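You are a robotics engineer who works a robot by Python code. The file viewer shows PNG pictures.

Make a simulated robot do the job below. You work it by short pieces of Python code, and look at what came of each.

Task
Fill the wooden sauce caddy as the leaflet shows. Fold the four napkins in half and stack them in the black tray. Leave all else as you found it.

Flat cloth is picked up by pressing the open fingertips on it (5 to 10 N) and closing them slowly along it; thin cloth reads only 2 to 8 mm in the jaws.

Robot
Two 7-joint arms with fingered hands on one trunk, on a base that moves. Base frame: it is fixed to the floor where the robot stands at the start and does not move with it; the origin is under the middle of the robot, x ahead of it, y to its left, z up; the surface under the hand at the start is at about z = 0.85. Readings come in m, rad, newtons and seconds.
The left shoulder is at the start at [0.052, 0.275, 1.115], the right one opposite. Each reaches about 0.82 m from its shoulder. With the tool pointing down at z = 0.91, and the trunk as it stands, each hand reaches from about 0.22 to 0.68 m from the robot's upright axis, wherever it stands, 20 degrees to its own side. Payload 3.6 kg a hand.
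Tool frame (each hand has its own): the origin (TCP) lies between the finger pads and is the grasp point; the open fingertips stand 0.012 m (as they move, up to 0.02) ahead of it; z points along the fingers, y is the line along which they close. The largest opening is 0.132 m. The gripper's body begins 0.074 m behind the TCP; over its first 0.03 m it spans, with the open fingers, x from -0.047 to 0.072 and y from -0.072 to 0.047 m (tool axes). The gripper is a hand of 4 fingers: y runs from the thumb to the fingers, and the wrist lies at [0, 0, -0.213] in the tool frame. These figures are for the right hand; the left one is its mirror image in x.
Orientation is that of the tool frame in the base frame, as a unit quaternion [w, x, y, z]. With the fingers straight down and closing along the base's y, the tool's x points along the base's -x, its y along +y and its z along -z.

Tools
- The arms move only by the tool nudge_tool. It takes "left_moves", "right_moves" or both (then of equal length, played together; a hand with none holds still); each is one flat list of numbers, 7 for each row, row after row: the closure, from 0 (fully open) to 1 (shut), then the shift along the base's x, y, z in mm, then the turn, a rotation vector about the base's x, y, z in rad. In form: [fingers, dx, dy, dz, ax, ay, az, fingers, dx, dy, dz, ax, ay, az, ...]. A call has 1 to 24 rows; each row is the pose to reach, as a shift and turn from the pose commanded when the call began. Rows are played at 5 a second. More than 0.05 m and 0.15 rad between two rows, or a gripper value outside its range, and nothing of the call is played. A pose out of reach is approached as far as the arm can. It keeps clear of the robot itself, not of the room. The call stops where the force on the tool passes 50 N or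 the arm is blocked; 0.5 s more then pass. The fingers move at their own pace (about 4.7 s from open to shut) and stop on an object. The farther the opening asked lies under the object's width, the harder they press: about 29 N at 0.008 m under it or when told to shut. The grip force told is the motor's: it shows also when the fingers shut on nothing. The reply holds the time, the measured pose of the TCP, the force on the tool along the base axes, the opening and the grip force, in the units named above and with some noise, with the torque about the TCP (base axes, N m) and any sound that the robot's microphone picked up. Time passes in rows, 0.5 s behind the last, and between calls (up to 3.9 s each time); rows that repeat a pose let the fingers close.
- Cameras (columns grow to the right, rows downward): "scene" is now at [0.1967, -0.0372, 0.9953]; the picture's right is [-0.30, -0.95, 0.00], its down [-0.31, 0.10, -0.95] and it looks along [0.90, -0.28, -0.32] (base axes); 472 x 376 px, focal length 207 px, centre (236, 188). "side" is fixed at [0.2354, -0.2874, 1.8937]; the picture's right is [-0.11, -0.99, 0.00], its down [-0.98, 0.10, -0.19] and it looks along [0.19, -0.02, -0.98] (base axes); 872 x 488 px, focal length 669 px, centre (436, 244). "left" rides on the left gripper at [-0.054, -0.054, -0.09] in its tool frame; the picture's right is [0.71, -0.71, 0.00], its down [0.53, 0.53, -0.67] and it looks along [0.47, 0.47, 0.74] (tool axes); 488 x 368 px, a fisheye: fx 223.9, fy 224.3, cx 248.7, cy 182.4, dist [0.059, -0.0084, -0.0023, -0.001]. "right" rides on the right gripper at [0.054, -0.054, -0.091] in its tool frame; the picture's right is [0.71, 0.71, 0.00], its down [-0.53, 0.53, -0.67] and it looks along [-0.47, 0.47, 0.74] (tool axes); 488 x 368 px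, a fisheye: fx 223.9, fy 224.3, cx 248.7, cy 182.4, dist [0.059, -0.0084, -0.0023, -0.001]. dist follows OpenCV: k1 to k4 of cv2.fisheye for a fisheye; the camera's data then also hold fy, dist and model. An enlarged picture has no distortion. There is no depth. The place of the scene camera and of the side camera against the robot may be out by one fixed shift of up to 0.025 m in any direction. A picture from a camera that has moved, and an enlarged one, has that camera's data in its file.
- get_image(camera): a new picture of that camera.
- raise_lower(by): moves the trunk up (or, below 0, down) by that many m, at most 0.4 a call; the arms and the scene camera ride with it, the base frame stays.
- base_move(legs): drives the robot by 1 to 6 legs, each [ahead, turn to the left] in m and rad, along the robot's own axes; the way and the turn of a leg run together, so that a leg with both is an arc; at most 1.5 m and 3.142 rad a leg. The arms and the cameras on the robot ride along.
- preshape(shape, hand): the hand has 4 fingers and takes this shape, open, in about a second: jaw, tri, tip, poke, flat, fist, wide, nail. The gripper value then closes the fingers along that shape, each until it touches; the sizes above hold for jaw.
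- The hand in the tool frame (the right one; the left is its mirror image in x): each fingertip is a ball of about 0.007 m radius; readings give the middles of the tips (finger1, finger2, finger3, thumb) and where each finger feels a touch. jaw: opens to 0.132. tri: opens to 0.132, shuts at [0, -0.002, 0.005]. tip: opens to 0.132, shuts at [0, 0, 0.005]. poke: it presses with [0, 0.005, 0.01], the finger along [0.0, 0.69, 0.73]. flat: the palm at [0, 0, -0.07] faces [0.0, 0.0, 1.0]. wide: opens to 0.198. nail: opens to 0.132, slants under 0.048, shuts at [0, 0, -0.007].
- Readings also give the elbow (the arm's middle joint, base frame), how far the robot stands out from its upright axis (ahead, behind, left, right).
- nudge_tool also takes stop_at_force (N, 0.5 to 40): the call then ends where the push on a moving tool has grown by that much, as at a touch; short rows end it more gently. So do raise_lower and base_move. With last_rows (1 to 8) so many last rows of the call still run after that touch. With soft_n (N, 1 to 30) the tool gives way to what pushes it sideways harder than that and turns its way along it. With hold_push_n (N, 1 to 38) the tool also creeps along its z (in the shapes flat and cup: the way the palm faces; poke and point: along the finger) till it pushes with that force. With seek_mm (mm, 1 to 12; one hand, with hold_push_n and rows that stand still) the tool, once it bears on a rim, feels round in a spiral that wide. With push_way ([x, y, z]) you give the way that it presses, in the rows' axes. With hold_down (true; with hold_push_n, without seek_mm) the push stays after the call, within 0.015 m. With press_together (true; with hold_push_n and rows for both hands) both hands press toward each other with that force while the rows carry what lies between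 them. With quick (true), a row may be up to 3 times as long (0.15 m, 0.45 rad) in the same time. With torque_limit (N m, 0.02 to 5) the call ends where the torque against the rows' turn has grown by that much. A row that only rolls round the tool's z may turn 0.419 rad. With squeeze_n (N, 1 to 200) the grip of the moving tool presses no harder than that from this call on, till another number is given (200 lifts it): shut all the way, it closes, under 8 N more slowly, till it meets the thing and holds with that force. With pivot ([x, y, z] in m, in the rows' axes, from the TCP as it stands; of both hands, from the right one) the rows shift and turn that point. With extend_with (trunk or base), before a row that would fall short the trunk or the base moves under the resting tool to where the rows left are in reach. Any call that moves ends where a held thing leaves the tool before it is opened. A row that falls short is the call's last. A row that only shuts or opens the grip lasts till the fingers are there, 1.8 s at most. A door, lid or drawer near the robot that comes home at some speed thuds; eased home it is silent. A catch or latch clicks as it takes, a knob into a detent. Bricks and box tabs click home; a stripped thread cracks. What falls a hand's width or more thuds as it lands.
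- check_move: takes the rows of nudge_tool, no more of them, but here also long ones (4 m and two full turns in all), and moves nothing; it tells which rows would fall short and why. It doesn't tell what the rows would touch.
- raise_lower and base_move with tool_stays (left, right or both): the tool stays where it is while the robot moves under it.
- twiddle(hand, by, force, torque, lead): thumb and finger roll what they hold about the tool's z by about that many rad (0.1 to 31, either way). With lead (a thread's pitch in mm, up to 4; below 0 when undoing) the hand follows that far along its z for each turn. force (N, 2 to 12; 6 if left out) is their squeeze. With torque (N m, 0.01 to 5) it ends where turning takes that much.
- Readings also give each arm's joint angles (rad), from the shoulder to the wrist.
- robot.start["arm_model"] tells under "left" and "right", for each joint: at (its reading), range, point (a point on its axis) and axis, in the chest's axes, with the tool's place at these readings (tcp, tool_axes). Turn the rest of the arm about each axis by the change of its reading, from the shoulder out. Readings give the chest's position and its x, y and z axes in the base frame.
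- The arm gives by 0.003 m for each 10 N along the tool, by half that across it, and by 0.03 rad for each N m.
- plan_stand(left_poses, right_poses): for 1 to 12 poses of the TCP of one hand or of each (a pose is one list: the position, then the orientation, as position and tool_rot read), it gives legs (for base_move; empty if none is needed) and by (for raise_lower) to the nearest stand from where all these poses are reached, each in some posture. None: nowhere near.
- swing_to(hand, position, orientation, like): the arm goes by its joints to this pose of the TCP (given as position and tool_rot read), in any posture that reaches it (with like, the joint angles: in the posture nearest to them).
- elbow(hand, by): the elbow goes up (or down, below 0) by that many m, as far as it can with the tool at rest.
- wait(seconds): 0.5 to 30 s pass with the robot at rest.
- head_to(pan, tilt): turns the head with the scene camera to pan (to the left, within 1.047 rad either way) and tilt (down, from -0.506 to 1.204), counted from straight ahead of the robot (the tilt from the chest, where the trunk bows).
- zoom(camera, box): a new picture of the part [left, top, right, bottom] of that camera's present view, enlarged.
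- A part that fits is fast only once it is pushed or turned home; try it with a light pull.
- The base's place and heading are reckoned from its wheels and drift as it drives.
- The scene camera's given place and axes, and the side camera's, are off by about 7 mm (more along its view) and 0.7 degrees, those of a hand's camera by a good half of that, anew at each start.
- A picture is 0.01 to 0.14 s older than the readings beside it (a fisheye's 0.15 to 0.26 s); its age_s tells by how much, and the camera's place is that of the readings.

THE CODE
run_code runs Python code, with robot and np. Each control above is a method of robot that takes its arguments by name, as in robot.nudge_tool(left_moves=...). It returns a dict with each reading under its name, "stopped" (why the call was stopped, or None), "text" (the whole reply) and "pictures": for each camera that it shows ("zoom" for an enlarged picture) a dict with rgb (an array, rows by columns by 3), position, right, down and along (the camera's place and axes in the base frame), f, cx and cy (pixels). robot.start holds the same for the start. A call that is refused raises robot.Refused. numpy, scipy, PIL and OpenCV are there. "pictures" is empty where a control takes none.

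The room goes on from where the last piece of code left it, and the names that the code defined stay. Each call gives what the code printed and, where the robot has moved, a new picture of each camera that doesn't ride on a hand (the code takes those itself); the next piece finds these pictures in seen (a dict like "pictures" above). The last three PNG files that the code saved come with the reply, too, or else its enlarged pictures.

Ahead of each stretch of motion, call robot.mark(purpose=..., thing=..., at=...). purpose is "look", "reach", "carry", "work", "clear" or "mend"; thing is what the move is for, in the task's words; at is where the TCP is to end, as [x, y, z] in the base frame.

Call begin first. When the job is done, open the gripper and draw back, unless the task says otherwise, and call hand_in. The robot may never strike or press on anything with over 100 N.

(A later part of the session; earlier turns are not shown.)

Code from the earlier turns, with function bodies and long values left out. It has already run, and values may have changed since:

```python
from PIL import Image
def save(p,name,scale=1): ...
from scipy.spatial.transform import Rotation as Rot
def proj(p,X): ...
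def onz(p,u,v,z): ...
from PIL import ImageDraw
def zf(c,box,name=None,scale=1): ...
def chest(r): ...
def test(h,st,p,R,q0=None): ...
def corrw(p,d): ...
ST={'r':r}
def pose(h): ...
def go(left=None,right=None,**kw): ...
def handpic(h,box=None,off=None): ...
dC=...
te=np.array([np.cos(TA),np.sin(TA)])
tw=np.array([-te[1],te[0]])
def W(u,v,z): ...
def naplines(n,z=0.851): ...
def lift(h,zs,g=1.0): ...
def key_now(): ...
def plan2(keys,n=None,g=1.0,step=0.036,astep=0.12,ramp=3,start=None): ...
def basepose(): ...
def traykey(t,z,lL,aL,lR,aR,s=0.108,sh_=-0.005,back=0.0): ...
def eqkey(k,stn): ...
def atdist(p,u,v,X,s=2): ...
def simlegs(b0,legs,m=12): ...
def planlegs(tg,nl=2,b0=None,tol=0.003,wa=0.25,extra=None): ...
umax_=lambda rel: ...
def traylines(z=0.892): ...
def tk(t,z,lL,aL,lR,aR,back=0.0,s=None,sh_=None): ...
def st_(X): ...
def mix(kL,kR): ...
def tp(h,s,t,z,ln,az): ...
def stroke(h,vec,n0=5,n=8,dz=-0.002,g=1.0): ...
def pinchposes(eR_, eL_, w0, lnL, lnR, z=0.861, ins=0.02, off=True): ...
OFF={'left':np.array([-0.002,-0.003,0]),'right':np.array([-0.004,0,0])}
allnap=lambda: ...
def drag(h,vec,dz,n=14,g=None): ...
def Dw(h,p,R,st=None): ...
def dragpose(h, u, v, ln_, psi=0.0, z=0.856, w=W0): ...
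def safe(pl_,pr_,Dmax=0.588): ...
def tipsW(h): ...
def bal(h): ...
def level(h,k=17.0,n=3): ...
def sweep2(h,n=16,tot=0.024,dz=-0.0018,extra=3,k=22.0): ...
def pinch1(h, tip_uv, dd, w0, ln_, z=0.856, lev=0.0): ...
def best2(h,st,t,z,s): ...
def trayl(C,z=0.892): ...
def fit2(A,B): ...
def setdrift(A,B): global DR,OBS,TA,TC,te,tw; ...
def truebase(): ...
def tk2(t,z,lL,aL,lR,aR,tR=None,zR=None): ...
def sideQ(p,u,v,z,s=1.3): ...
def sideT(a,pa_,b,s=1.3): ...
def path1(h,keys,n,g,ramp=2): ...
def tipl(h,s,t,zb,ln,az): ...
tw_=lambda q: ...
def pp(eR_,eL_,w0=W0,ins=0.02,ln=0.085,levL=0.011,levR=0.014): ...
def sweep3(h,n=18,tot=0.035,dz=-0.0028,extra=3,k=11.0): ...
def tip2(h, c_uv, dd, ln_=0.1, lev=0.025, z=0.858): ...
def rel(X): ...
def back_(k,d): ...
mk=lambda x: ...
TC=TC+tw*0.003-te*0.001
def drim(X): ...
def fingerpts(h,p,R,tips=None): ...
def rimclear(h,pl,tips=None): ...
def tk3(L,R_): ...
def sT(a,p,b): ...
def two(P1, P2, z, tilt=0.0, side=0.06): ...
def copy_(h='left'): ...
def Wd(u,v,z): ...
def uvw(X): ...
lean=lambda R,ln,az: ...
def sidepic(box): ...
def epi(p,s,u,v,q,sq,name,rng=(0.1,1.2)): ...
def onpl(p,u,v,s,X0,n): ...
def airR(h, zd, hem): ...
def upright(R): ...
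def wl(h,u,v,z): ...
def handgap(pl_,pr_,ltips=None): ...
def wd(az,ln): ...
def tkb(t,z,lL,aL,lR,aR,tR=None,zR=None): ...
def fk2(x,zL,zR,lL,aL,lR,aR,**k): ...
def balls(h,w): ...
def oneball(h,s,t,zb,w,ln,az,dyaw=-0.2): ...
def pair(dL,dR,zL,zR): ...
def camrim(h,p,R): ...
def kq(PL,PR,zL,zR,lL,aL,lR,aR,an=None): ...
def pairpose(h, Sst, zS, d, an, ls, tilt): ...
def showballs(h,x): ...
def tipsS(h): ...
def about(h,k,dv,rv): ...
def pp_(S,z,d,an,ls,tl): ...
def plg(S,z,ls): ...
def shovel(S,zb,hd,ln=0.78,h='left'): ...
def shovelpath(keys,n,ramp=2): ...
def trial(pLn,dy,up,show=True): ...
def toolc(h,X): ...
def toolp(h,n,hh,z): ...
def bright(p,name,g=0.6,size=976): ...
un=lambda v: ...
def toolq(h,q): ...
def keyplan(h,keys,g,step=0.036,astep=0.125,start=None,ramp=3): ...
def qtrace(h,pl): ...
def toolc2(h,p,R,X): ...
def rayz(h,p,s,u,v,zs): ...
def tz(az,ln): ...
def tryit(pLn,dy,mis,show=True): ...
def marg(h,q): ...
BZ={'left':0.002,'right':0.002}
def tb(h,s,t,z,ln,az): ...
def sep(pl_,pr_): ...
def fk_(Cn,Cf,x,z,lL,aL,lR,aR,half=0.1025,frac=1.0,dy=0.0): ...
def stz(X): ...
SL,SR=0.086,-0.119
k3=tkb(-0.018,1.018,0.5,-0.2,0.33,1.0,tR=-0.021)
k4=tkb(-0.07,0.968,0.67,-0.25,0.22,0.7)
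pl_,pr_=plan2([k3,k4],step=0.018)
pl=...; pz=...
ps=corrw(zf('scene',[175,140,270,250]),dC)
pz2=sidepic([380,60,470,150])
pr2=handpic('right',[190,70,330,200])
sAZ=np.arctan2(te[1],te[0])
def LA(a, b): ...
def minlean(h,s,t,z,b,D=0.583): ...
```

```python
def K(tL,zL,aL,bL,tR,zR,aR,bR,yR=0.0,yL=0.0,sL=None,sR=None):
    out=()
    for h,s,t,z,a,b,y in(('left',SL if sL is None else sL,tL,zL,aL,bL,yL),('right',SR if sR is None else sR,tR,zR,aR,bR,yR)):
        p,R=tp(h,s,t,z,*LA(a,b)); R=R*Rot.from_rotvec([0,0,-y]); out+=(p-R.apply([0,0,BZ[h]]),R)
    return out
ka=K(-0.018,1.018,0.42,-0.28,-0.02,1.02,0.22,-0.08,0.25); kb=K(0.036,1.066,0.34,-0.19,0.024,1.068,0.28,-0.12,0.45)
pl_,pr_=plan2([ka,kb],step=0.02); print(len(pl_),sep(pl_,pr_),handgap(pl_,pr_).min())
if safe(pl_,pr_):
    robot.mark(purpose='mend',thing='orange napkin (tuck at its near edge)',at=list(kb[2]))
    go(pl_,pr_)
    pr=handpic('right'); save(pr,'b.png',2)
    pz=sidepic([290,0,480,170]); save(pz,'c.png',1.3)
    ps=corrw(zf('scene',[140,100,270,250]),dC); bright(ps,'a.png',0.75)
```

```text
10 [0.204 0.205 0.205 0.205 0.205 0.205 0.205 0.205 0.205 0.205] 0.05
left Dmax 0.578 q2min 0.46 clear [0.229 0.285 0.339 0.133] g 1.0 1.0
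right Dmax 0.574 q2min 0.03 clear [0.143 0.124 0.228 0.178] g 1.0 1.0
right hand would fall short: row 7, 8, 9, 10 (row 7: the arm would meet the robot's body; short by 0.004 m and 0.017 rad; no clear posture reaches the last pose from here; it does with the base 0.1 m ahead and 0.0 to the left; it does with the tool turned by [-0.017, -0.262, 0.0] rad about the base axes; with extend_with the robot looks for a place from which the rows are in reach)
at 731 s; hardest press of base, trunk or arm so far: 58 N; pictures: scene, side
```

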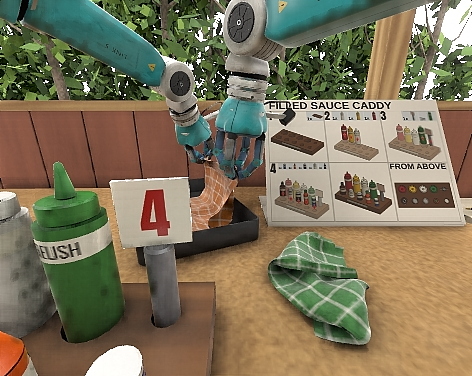

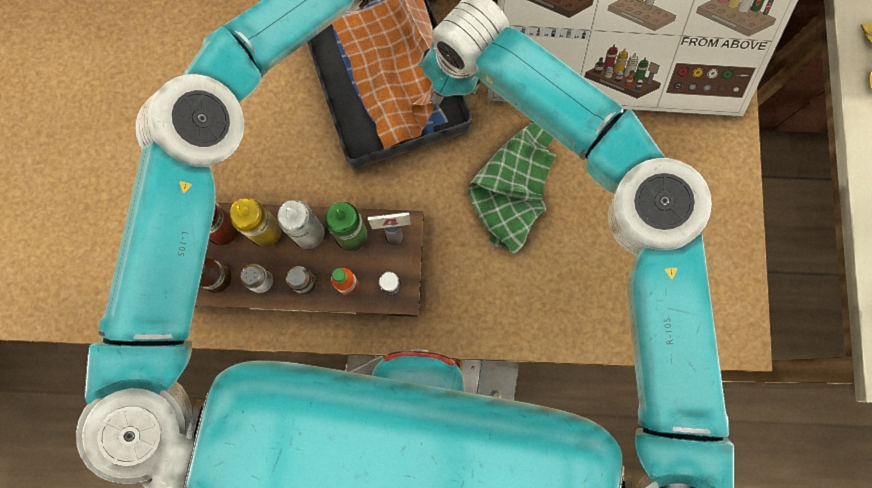

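```python
for aR,bR in((0.26,0.0),(0.3,0.0),(0.32,0.05)):
    ka=K(-0.035,1.003,0.47,-0.32,-0.04,1.005,0.22,0.0,0.3); kb=K(0.01,1.05,0.37,-0.22,-0.006,1.05,aR,bR,0.55)
    pl_,pr_=plan2([ka,kb],step=0.02); print(len(pl_),sep(pl_,pr_),handgap(pl_,pr_).min())
    ok=safe(pl_,pr_)
    if ok: break
if ok:
    robot.mark(purpose='mend',thing='orange napkin (tuck at its near edge)',at=list(kb[2]))
    go(pl_,pr_)
    pr=handpic('right'); save(pr,'b.png',2)
    pz=sidepic([290,0,480,170]); save(pz,'c.png',1.3)
    ps=corrw(zf('scene',[140,100,270,250]),dC); bright(ps,'a.png',0.75)
```

```text
9 [0.204 0.205 0.205 0.205 0.205 0.205 0.206 0.206 0.206] 0.051
left Dmax 0.578 q2min 0.46 clear [0.228 0.286 0.339 0.132] g 1.0 1.0
right Dmax 0.566 q2min 0.15 clear [0.147 0.131 0.238 0.18 ] g 1.0 1.0
every row is in reach
left t 733.5 pos [0.8423, -0.1829, 1.0522] zdir [ 0.406 -0.102 -0.908] yaw -0.478 F [-1.1, 0.1, 0.4] w 0.011 grip 24.9 q [1.815, 0.62, -1.836, 0.824, -1.223, 1.051, -1.318]
right t 733.5 pos [0.6524, -0.2598, 1.0527] zdir [ 0.246  0.075 -0.966] yaw 1.614 F [0.3, 0.1, -0.5] w 0.0144 grip 25.4 q [1.847, 0.154, -1.365, 0.918, -1.489, 1.372, 0.876]
left joints allow a turn about the tool's z of: [1.571, -4.538]
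right joints allow a turn about the tool's z of: [2.094, -3.84]
hardest press of base, trunk or arm so far: 58 N
stops so far: 2
at 734 s; hardest press of base, trunk or arm so far: 58 N; pictures: scene, side, b.png, c.png, a.png
```

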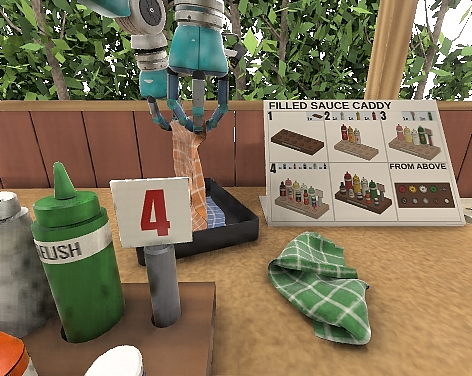

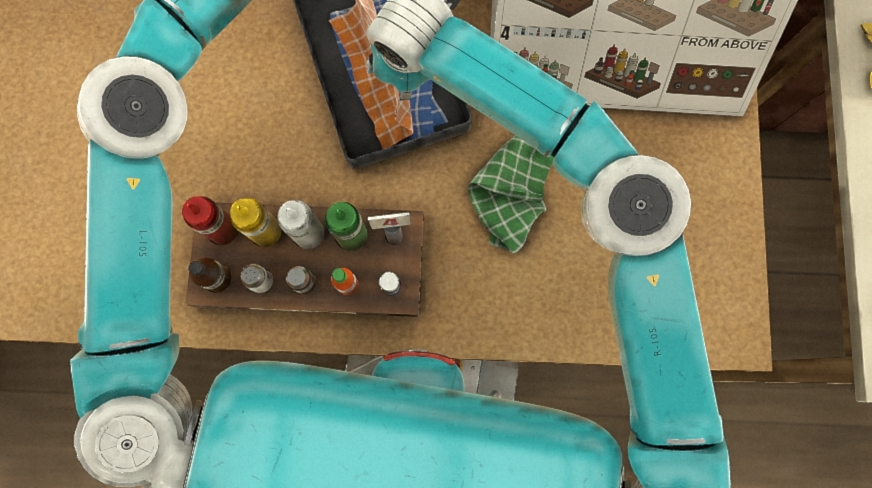

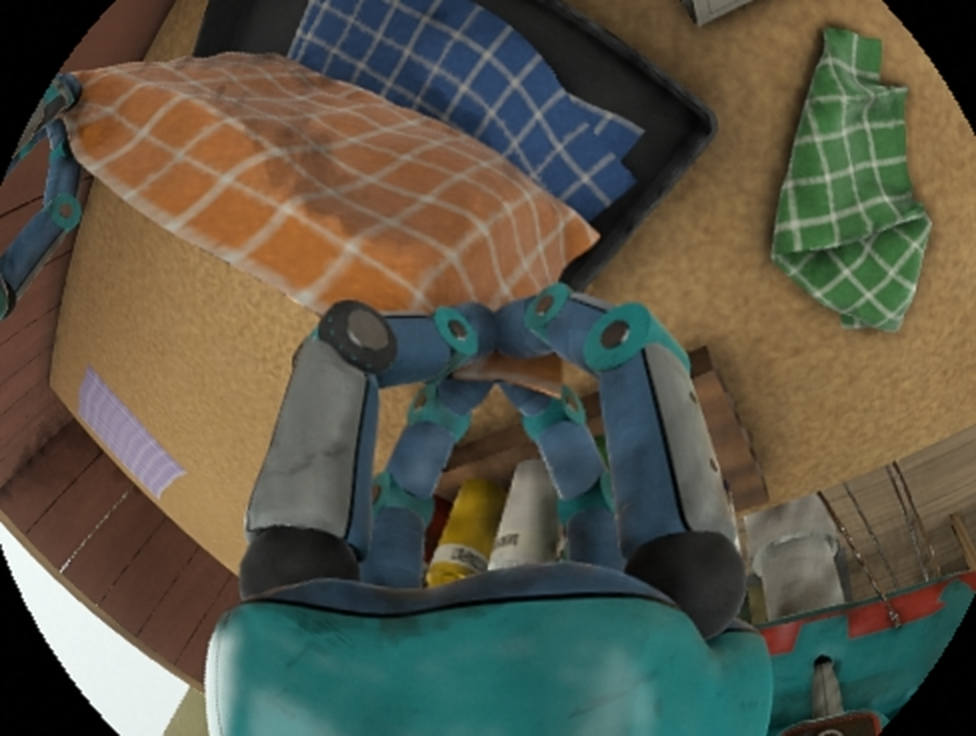

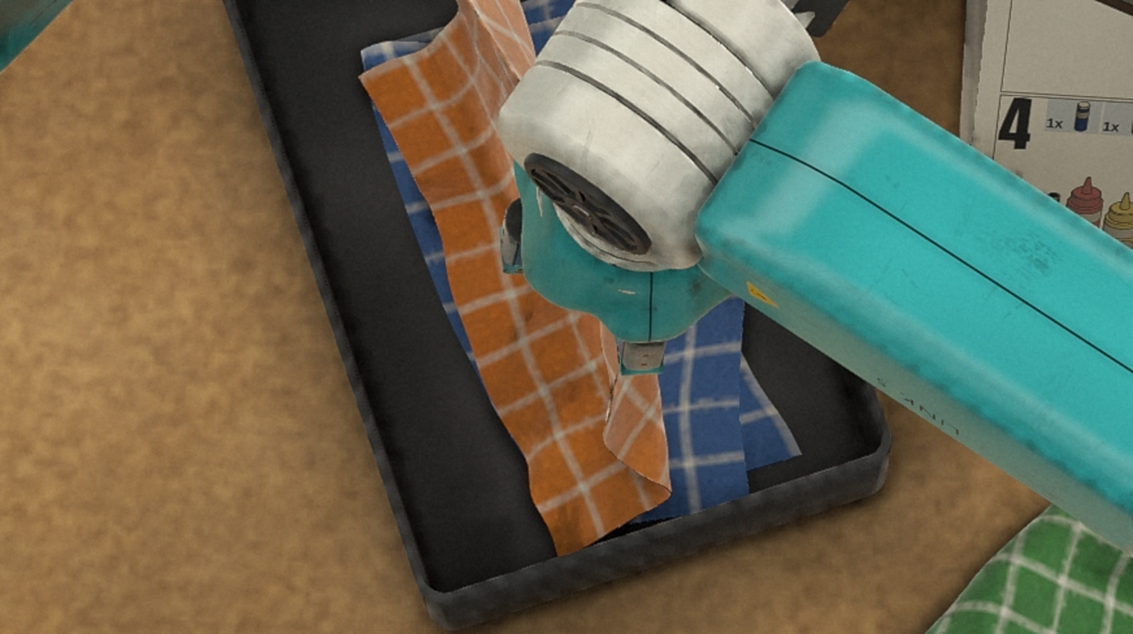

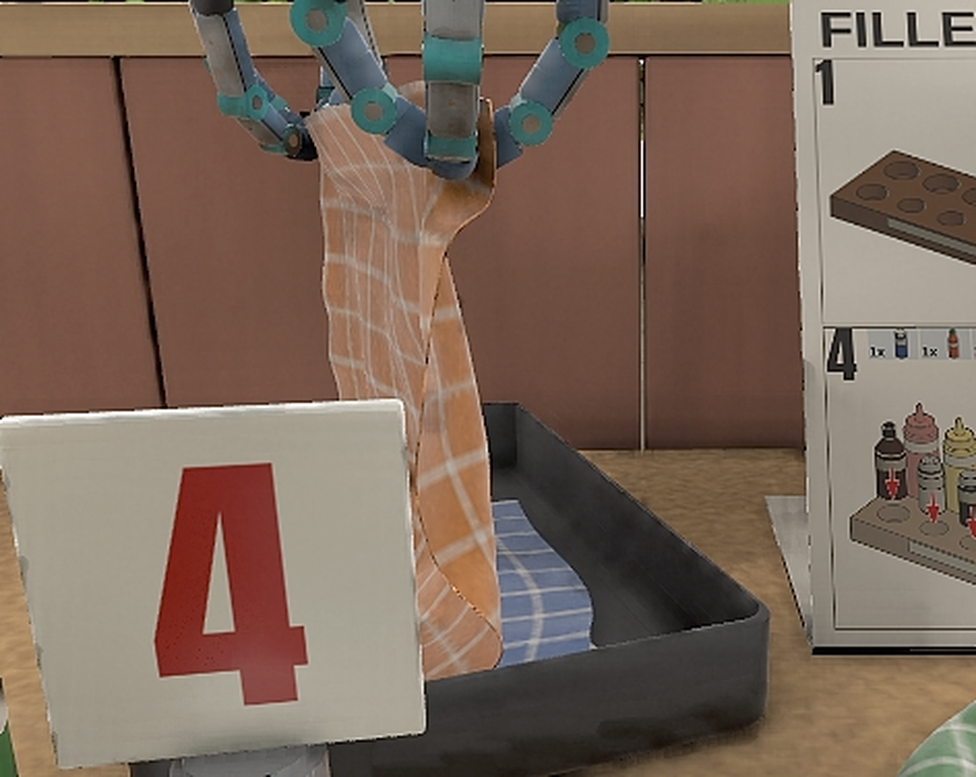

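```python
k3=K(-0.022,1.02,0.40,-0.28,-0.04,1.014,0.14,0.06,0.5,sL=0.073,sR=-0.132); k4=K(-0.066,0.972,0.46,-0.38,-0.08,0.968,0.08,0.06,0.45,sL=0.072,sR=-0.133)
pl_,pr_=plan2([k3,k4],step=0.018); print(len(pl_),sep(pl_,pr_),handgap(pl_,pr_).min())
if safe(pl_,pr_):
    robot.mark(purpose='work',thing='orange napkin (lay and fold it in the tray)',at=list(k4[2]))
    go(pl_,pr_)
    pr=handpic('right'); save(pr,'b.png',2)
    pz=sidepic([290,0,480,170]); save(pz,'c.png',1.3)
    ps=corrw(zf('scene',[175,140,270,250]),dC); bright(ps,'a.png',0.75)
```

```text
10 [0.206 0.206 0.206 0.206 0.206 0.206 0.206 0.206 0.206 0.206] 0.05
left Dmax 0.577 q2min 0.46 clear [0.231 0.276 0.334 0.136] g 1.0 1.0
right Dmax 0.579 q2min 0.15 clear [0.147 0.128 0.248 0.188] g 1.0 1.0
every row is in reach
left t 736.5 pos [0.8509, -0.258, 0.9736] zdir [ 0.52  -0.22  -0.825] yaw -0.473 F [-1.3, 0.3, -0.1] w 0.011 grip 25.8 q [1.712, 0.466, -1.909, 0.806, -1.319, 0.719, -1.112]
right t 736.5 pos [0.6609, -0.3339, 0.969] zdir [ 0.063  0.084 -0.994] yaw 1.514 F [-0.1, 0.2, -0.7] w 0.0142 grip 24.8 q [1.67, 0.185, -1.393, 0.787, -1.431, 1.403, 0.749]
left joints allow a turn about the tool's z of: [1.745, -4.363]
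right joints allow a turn about the tool's z of: [2.269, -3.665]
hardest press of base, trunk or arm so far: 58 N
stops so far: 2
at 737 s; hardest press of base, trunk or arm so far: 58 N; pictures: scene, side, b.png, c.png, a.png
```

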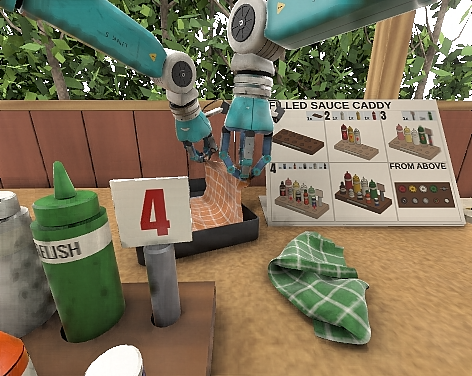

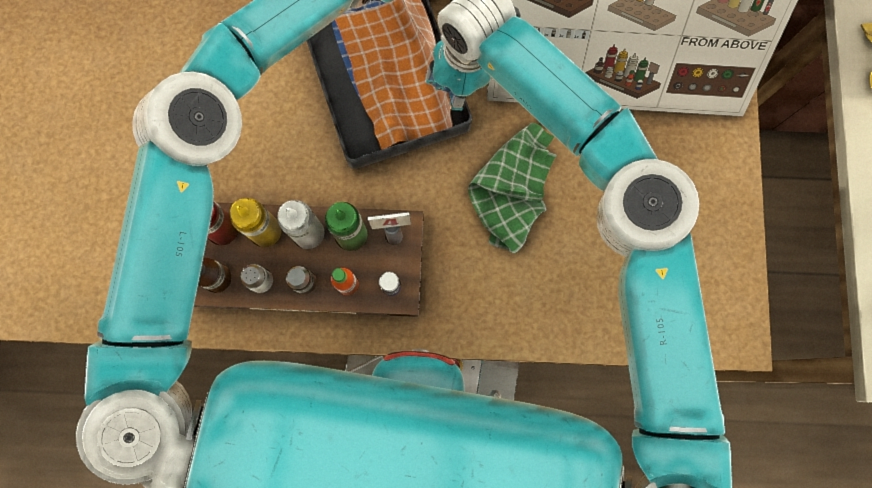

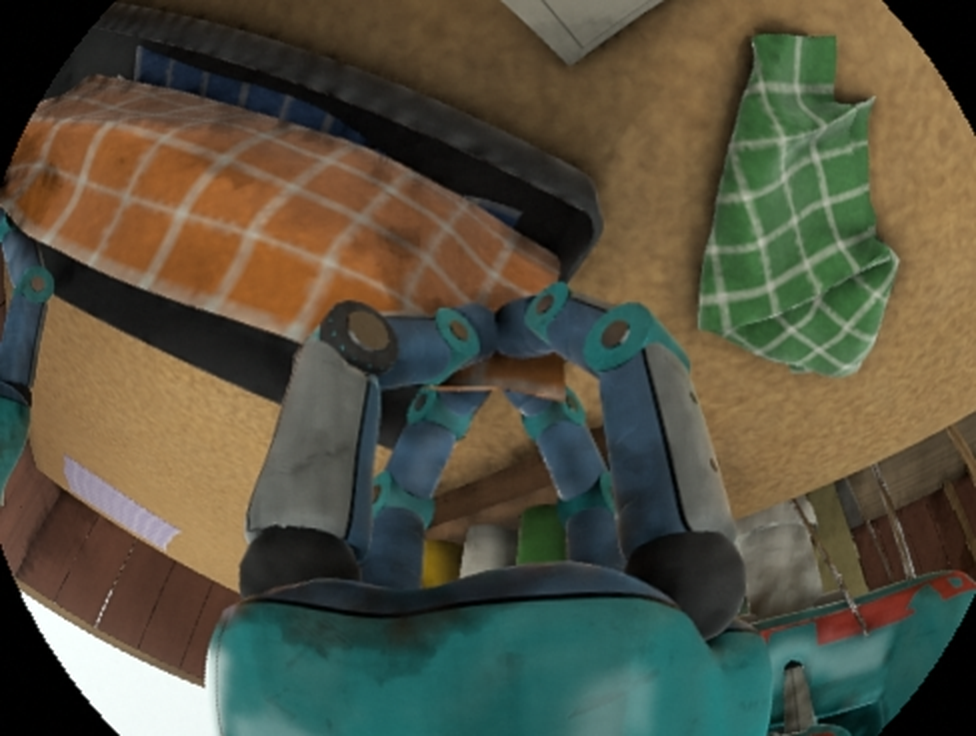

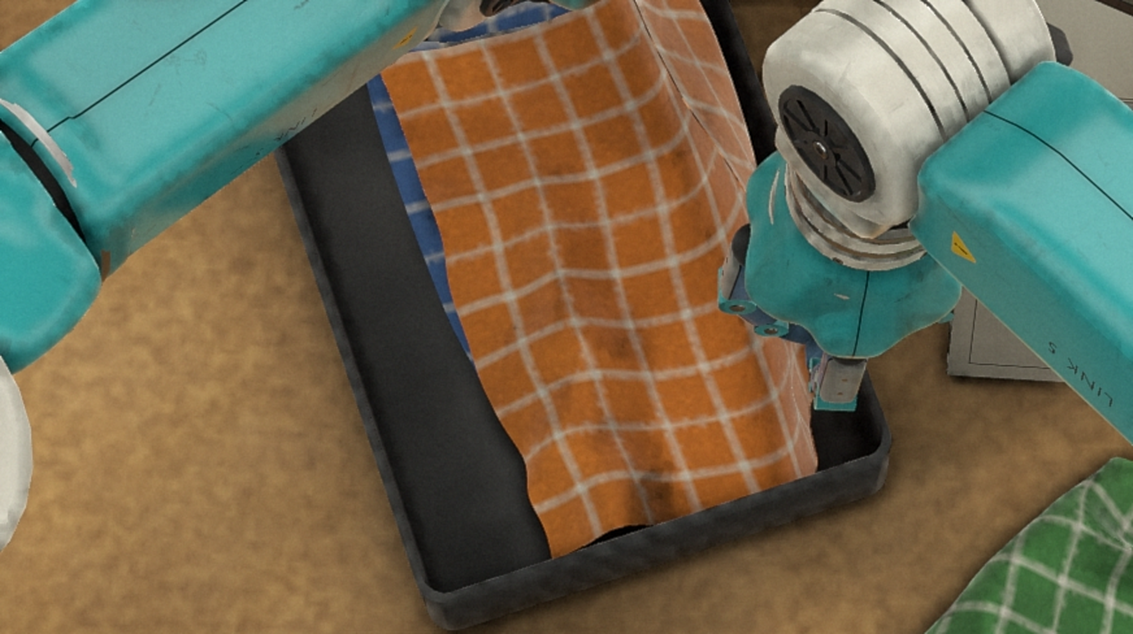

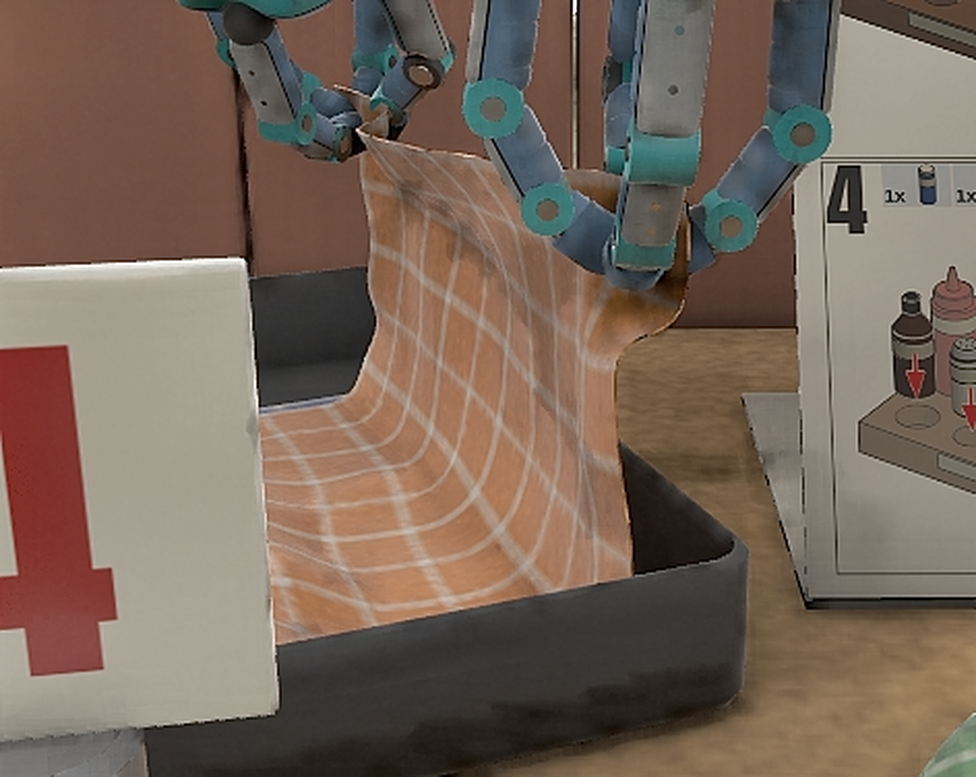

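```python
print(stz(onz(pz,552/1.3,560/1.3,0.858)),stz(onz(pz,381/1.3,73/1.3,0.86)))
pl=handpic('left',[230,200,330,300]); bright(pl,'a.png',0.7,600)
Cn=np.array([-0.147,0.044]); Cf=np.array([0.095,0.046])
def KF(x,zL,zR,aL,bL,aR,bR,yR,dy=0.0,dx=0.0,half=0.1025):
    c=(Cn+Cf)/2; an=np.arctan2(*(Cf-Cn)[::-1]); e=np.array([np.cos(an),np.sin(an)]); nn=np.array([-e[1],e[0]])
    L=c+nn*x+e*(dy+half); R_=c+nn*(x+dx)+e*(dy-half)
    return K(L[1],zL,aL,bL,R_[1],zR,aR,bR,yR+an,an,L[0],R_[0])
keys=[KF(-0.116,0.959,0.959,0.46,-0.38,0.10,0.06,0.4,-0.002),KF(-0.085,0.947,0.947,0.38,-0.38,0.17,0.1,0.3,0.002),KF(-0.052,0.92,0.92,0.3,-0.4,0.26,0.14,0.2,0.005),KF(-0.03,0.884,0.884,0.26,-0.42,0.33,0.18,0.1,0.006)]
pl_,pr_=plan2(keys,step=0.015); print(len(pl_),sep(pl_,pr_),handgap(pl_,pr_).min(),rimclear('left',pl_),rimclear('right',pr_),camrim('right',*pr_[-1][1:]),camrim('left',*pl_[-1][1:])); safe(pl_,pr_)
for a,b in((0.33,0.18),(0.4,0.1),(0.45,0.0),(0.3,0.3)):
    kk=KF(0.0,0.878,0.878,0.26,-0.42,a,b,0.1,0.006); print(a,b,qtrace('right',[(1,kk[2],kk[3])])[0,1].round(2),round(Dw('right',kk[2],kk[3]),3),rimclear('right',[(1,kk[2],kk[3])],balls('right',0.013)))
```

```text
[-0.145  0.044  0.858] [0.094 0.046 0.86 ]
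12 [0.206 0.205 0.205 0.205 0.205 0.205 0.205 0.205 0.205 0.205 0.205 0.205] 0.047 [0.072 0.064 0.061 0.064 0.069 0.073 0.07  0.063 0.051 0.041 0.036 0.033] [0.067 0.064 0.058 0.055 0.05  0.043 0.036 0.028 0.018 0.01  0.003 0.001] (array([-0.143 , -0.0894]), np.float64(0.965), np.float64(0.05)) (array([ 0.0538, -0.0239]), np.float64(1.008), np.float64(0.113))
left Dmax 0.583 q2min 0.42 clear [0.215 0.271 0.308 0.087] g 1.0 1.0
right Dmax 0.578 q2min 0.13 clear [0.085 0.101 0.18  0.084] g 1.0 1.0
every row is in reach
0.33 0.18 0.05 0.558 [-0.006]
0.4 0.1 0.06 0.548 [-0.007]
0.45 0.0 0.03 0.544 [-0.007]
0.3 0.3 0.08 0.561 [-0.008]
at 737 s; hardest press of base, trunk or arm so far: 58 N; pictures: scene, side, a.png
```

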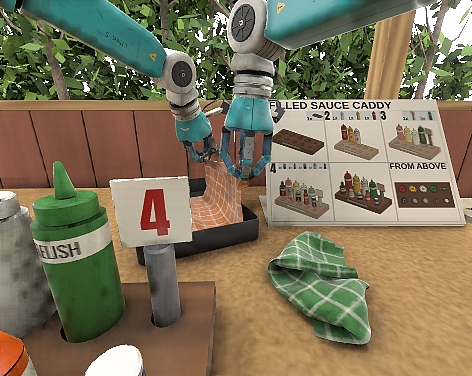

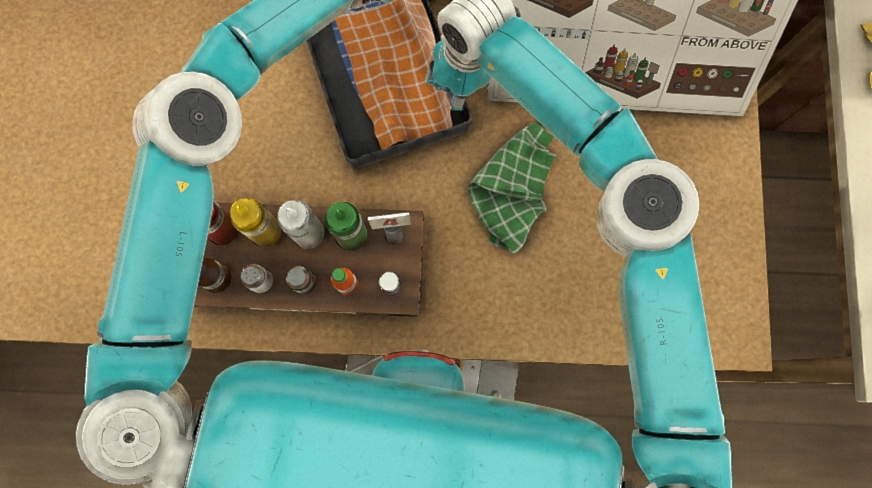

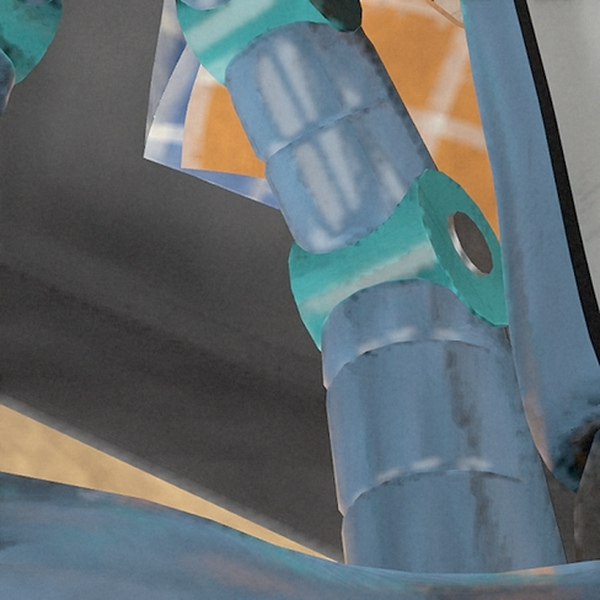

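```python
keys=[KF(-0.116,0.959,0.959,0.46,-0.38,0.10,0.06,0.4,-0.001),KF(-0.085,0.947,0.947,0.40,-0.38,0.17,0.1,0.3,0.004),KF(-0.053,0.92,0.92,0.33,-0.4,0.27,0.14,0.15,0.009),KF(-0.033,0.886,0.886,0.29,-0.42,0.35,0.16,0.0,0.012)]
pl_,pr_=plan2(keys,step=0.015); print(len(pl_),rimclear('right',pr_).min())
if safe(pl_,pr_):
    go(pl_,pr_)
    pr=handpic('right'); bright(pr,'b.png',0.8)
    pl=handpic('left'); bright(pl,'c.png',0.8)
    pz=sidepic([290,0,480,170]); save(pz,'a.png',1.3)
```

```text
12 0.002
left Dmax 0.583 q2min 0.42 clear [0.216 0.276 0.312 0.087] g 1.0 1.0
right Dmax 0.579 q2min 0.12 clear [0.087 0.106 0.178 0.085] g 1.0 1.0
every row is in reach
left t 739.7 pos [0.8443, -0.1784, 0.8875] zdir [ 0.378 -0.307 -0.873] yaw -0.518 F [-0.9, 0.1, 0.1] w 0.011 grip 25.3 q [1.484, 0.609, -1.756, 0.805, -1.183, 0.696, -1.443]
right t 739.7 pos [0.6506, -0.2419, 0.8882] zdir [ 0.279  0.245 -0.929] yaw 1.065 F [0.0, 0.1, -0.4] w 0.0139 grip 25.1 q [1.545, 0.122, -1.484, 1.009, -1.655, 0.979, 1.484]
left joints allow a turn about the tool's z of: [1.571, -4.887]
right joints allow a turn about the tool's z of: [1.571, -4.363]
hardest press of base, trunk or arm so far: 58 N
stops so far: 2
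at 740 s; hardest press of base, trunk or arm so far: 58 N; pictures: scene, side, b.png, c.png, a.png
```

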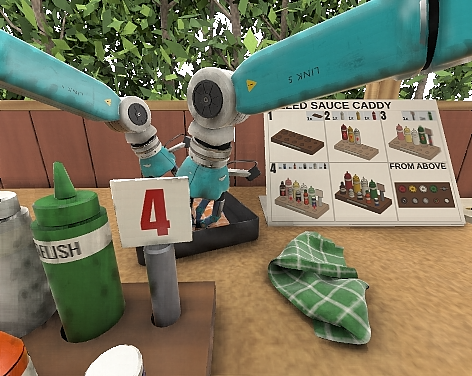

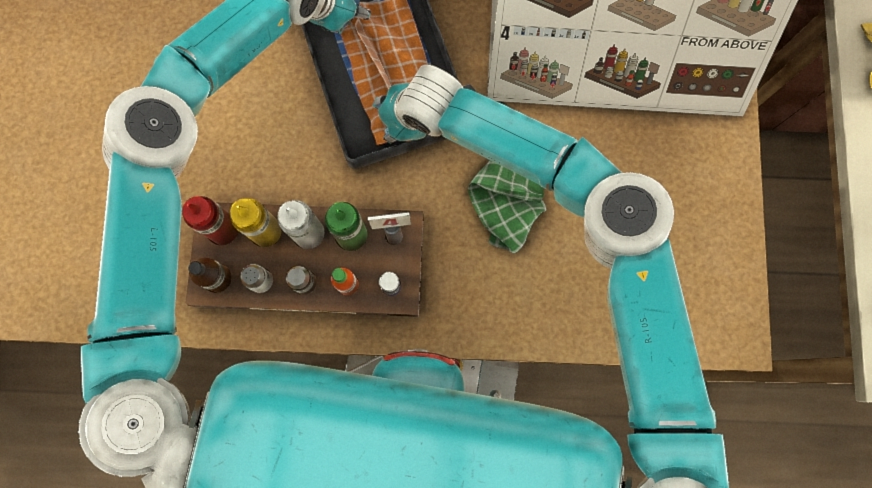

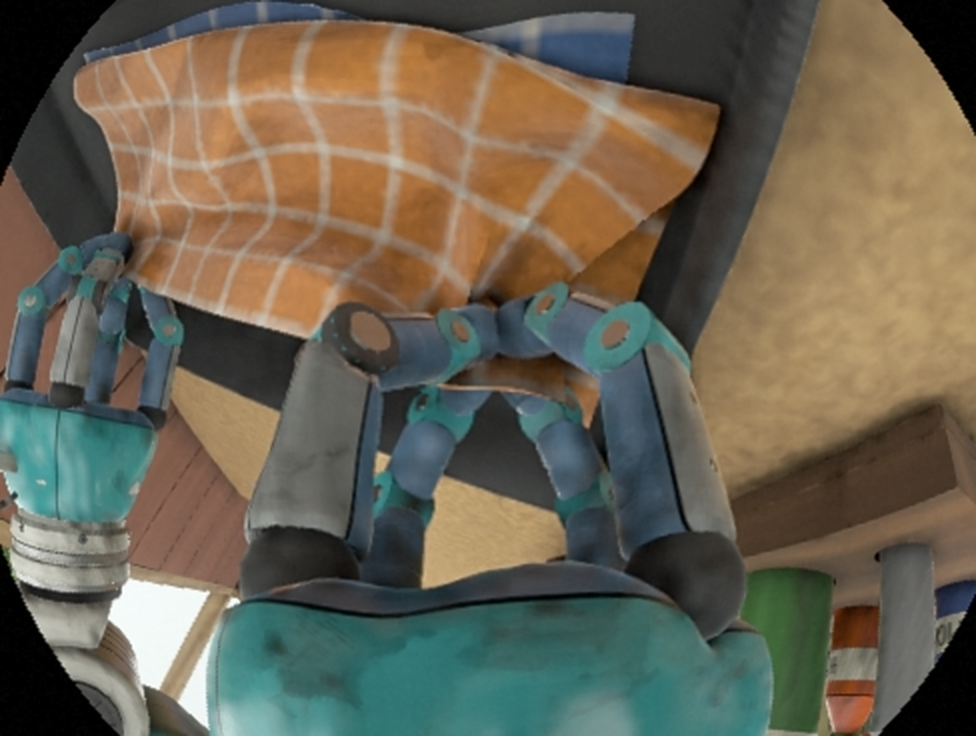

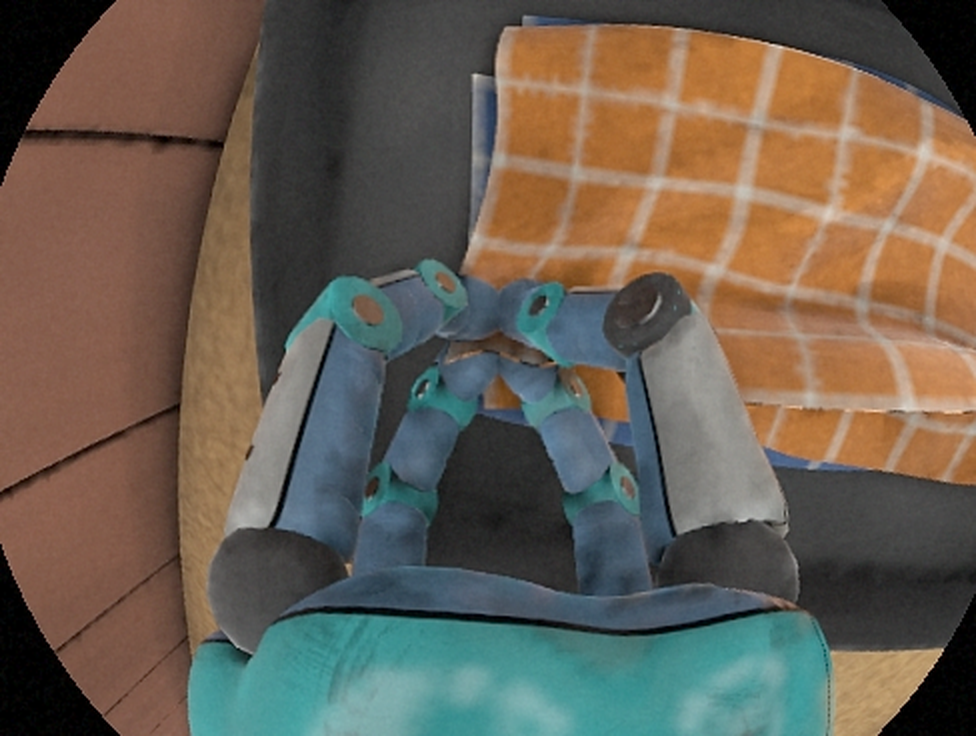

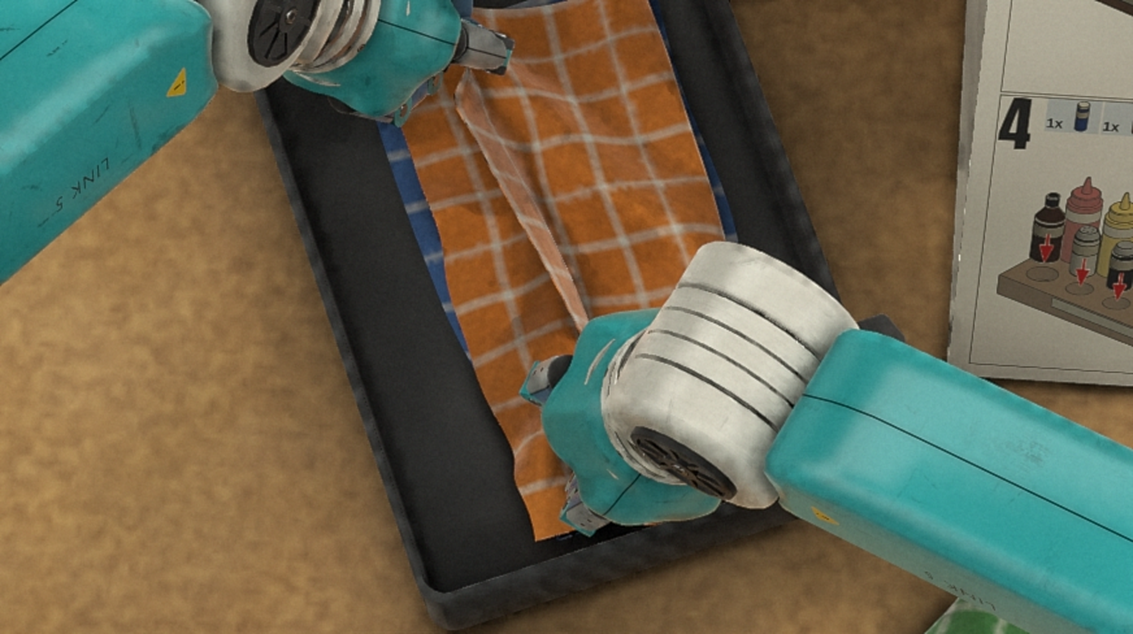

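```python
print('fold near',stz(onz(pr,720/2,105/2,0.862)),'mid',stz(onz(pr,490/2,42/2,0.866)),stz(onz(pr,390/2,22/2,0.866)),'far',stz(onz(pl,505/2,27/2,0.864)),stz(onz(pl,770/2,45/2,0.866)))
print('side fold',[stz(onz(pz,u/1.3,v/1.3,0.866)) for u,v in((650,5),(688,120),(722,230))])
print('bottom',stz(onz(pz,537/1.3,541/1.3,0.858)),stz(onz(pr,588/2,430/2,0.858)),stz(onz(pl,485/2,408/2,0.86)))
print('grips',stz(pose('left')[0]+OFF['left']),stz(pose('right')[0]+OFF['right']))
pz2=sidepic([330,0,440,110]); save(pz2,'a.png',1.4)
ps=corrw(zf('scene',[180,180,260,245]),dC); bright(ps,'b.png',0.7)
```

```text
fold near [-0.155 -0.055  0.862] mid [-0.108 -0.062  0.866] [-0.085 -0.066  0.866] far [ 0.098 -0.075  0.864] [ 0.024 -0.074  0.866]
side fold [array([ 0.083, -0.076,  0.866]), array([ 0.025, -0.074,  0.866]), array([-0.029, -0.072,  0.866])]
bottom [-0.135  0.048  0.858] [-0.144  0.082  0.858] [0.098 0.045 0.86 ]
grips [0.088 0.014 0.888] [-0.117  0.011  0.888]
at 740 s; hardest press of base, trunk or arm so far: 58 N; pictures: a.png, b.png
```

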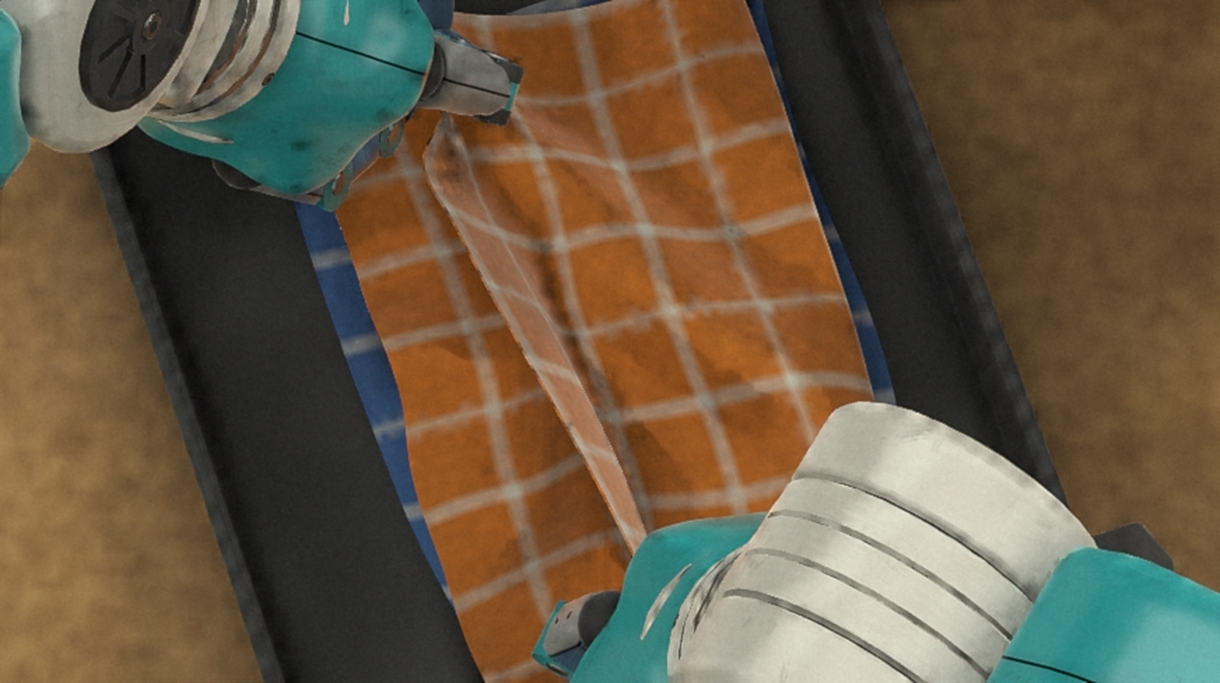

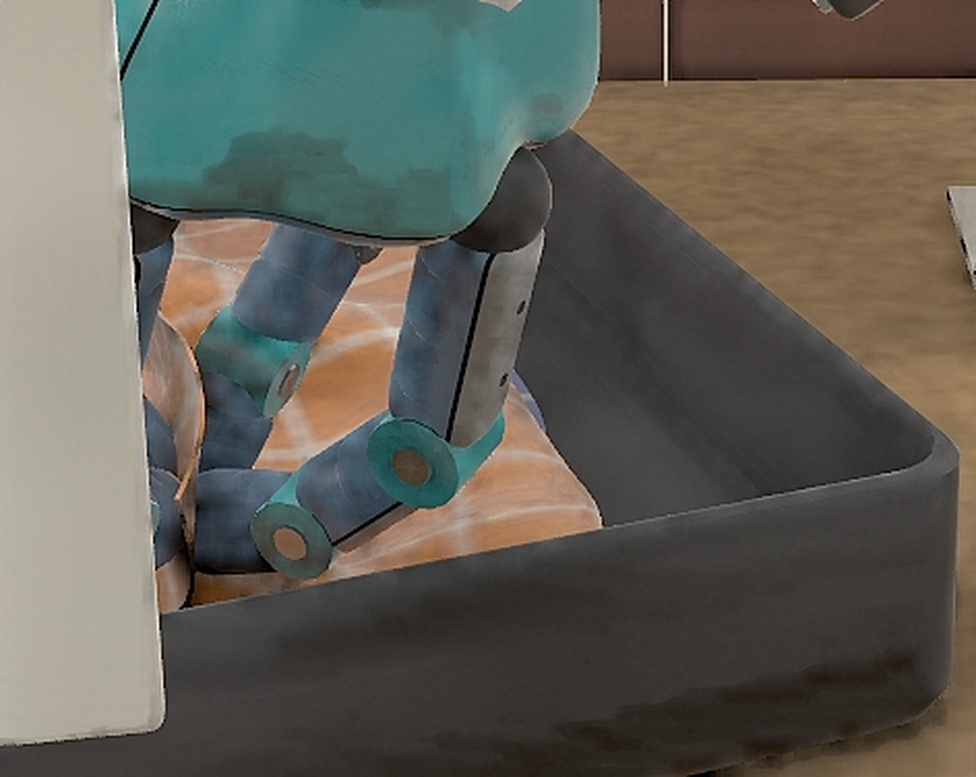

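```python
import cv2
def rect(p,z,name=None,sr=(-0.17,0.13),tr=(-0.11,0.11),px=3500,gam=0.8):
    ss=np.arange(sr[1],sr[0],-1/px); tt=np.arange(tr[1],tr[0],-1/px); S_,T_=np.meshgrid(ss,tt,indexing='ij')
    o=W(*TC,z); a=W(*(TC+te),z)-o; b=W(*(TC+tw),z)-o
    X=o+S_[...,None]*a+T_[...,None]*b; uvp=np.asarray(proj(p,X.reshape(-1,3))).reshape(len(ss),len(tt),2).astype('float32')
    im=cv2.remap(np.asarray(p['rgb']).astype('uint8'),uvp[...,0],uvp[...,1],cv2.INTER_CUBIC); im=(255*(im/255.)**gam).astype('uint8')
    im=Image.fromarray(im); d=ImageDraw.Draw(im)
    for t in np.arange(-0.1,0.101,0.05):
        x=(tr[1]-t)*px; d.line([(x,0),(x,14)],fill=(255,255,0)); d.text((x+2,14),'%.2f'%t,fill=(255,255,0))
    for s in np.arange(-0.15,0.151,0.05):
        y=(sr[1]-s)*px; d.line([(0,y),(14,y)],fill=(255,255,0)); d.text((16,y-5),'%.2f'%s,fill=(255,255,0))
    if name: im.save(name)
    return im
def two_(ims,name):
    W_=sum(i.width for i in ims); o=Image.new('RGB',(W_,ims[0].height)); x=0
    for i in ims: o.paste(i,(x,0)); x+=i.width
    o.save(name)
two_([rect(pr,0.866),rect(pl,0.866)],'a.png')
pr2=handpic('right',[200,10,380,190]); bright(pr2,'b.png',0.8)
```

```text
at 740 s; hardest press of base, trunk or arm so far: 58 N; pictures: a.png, b.png
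```

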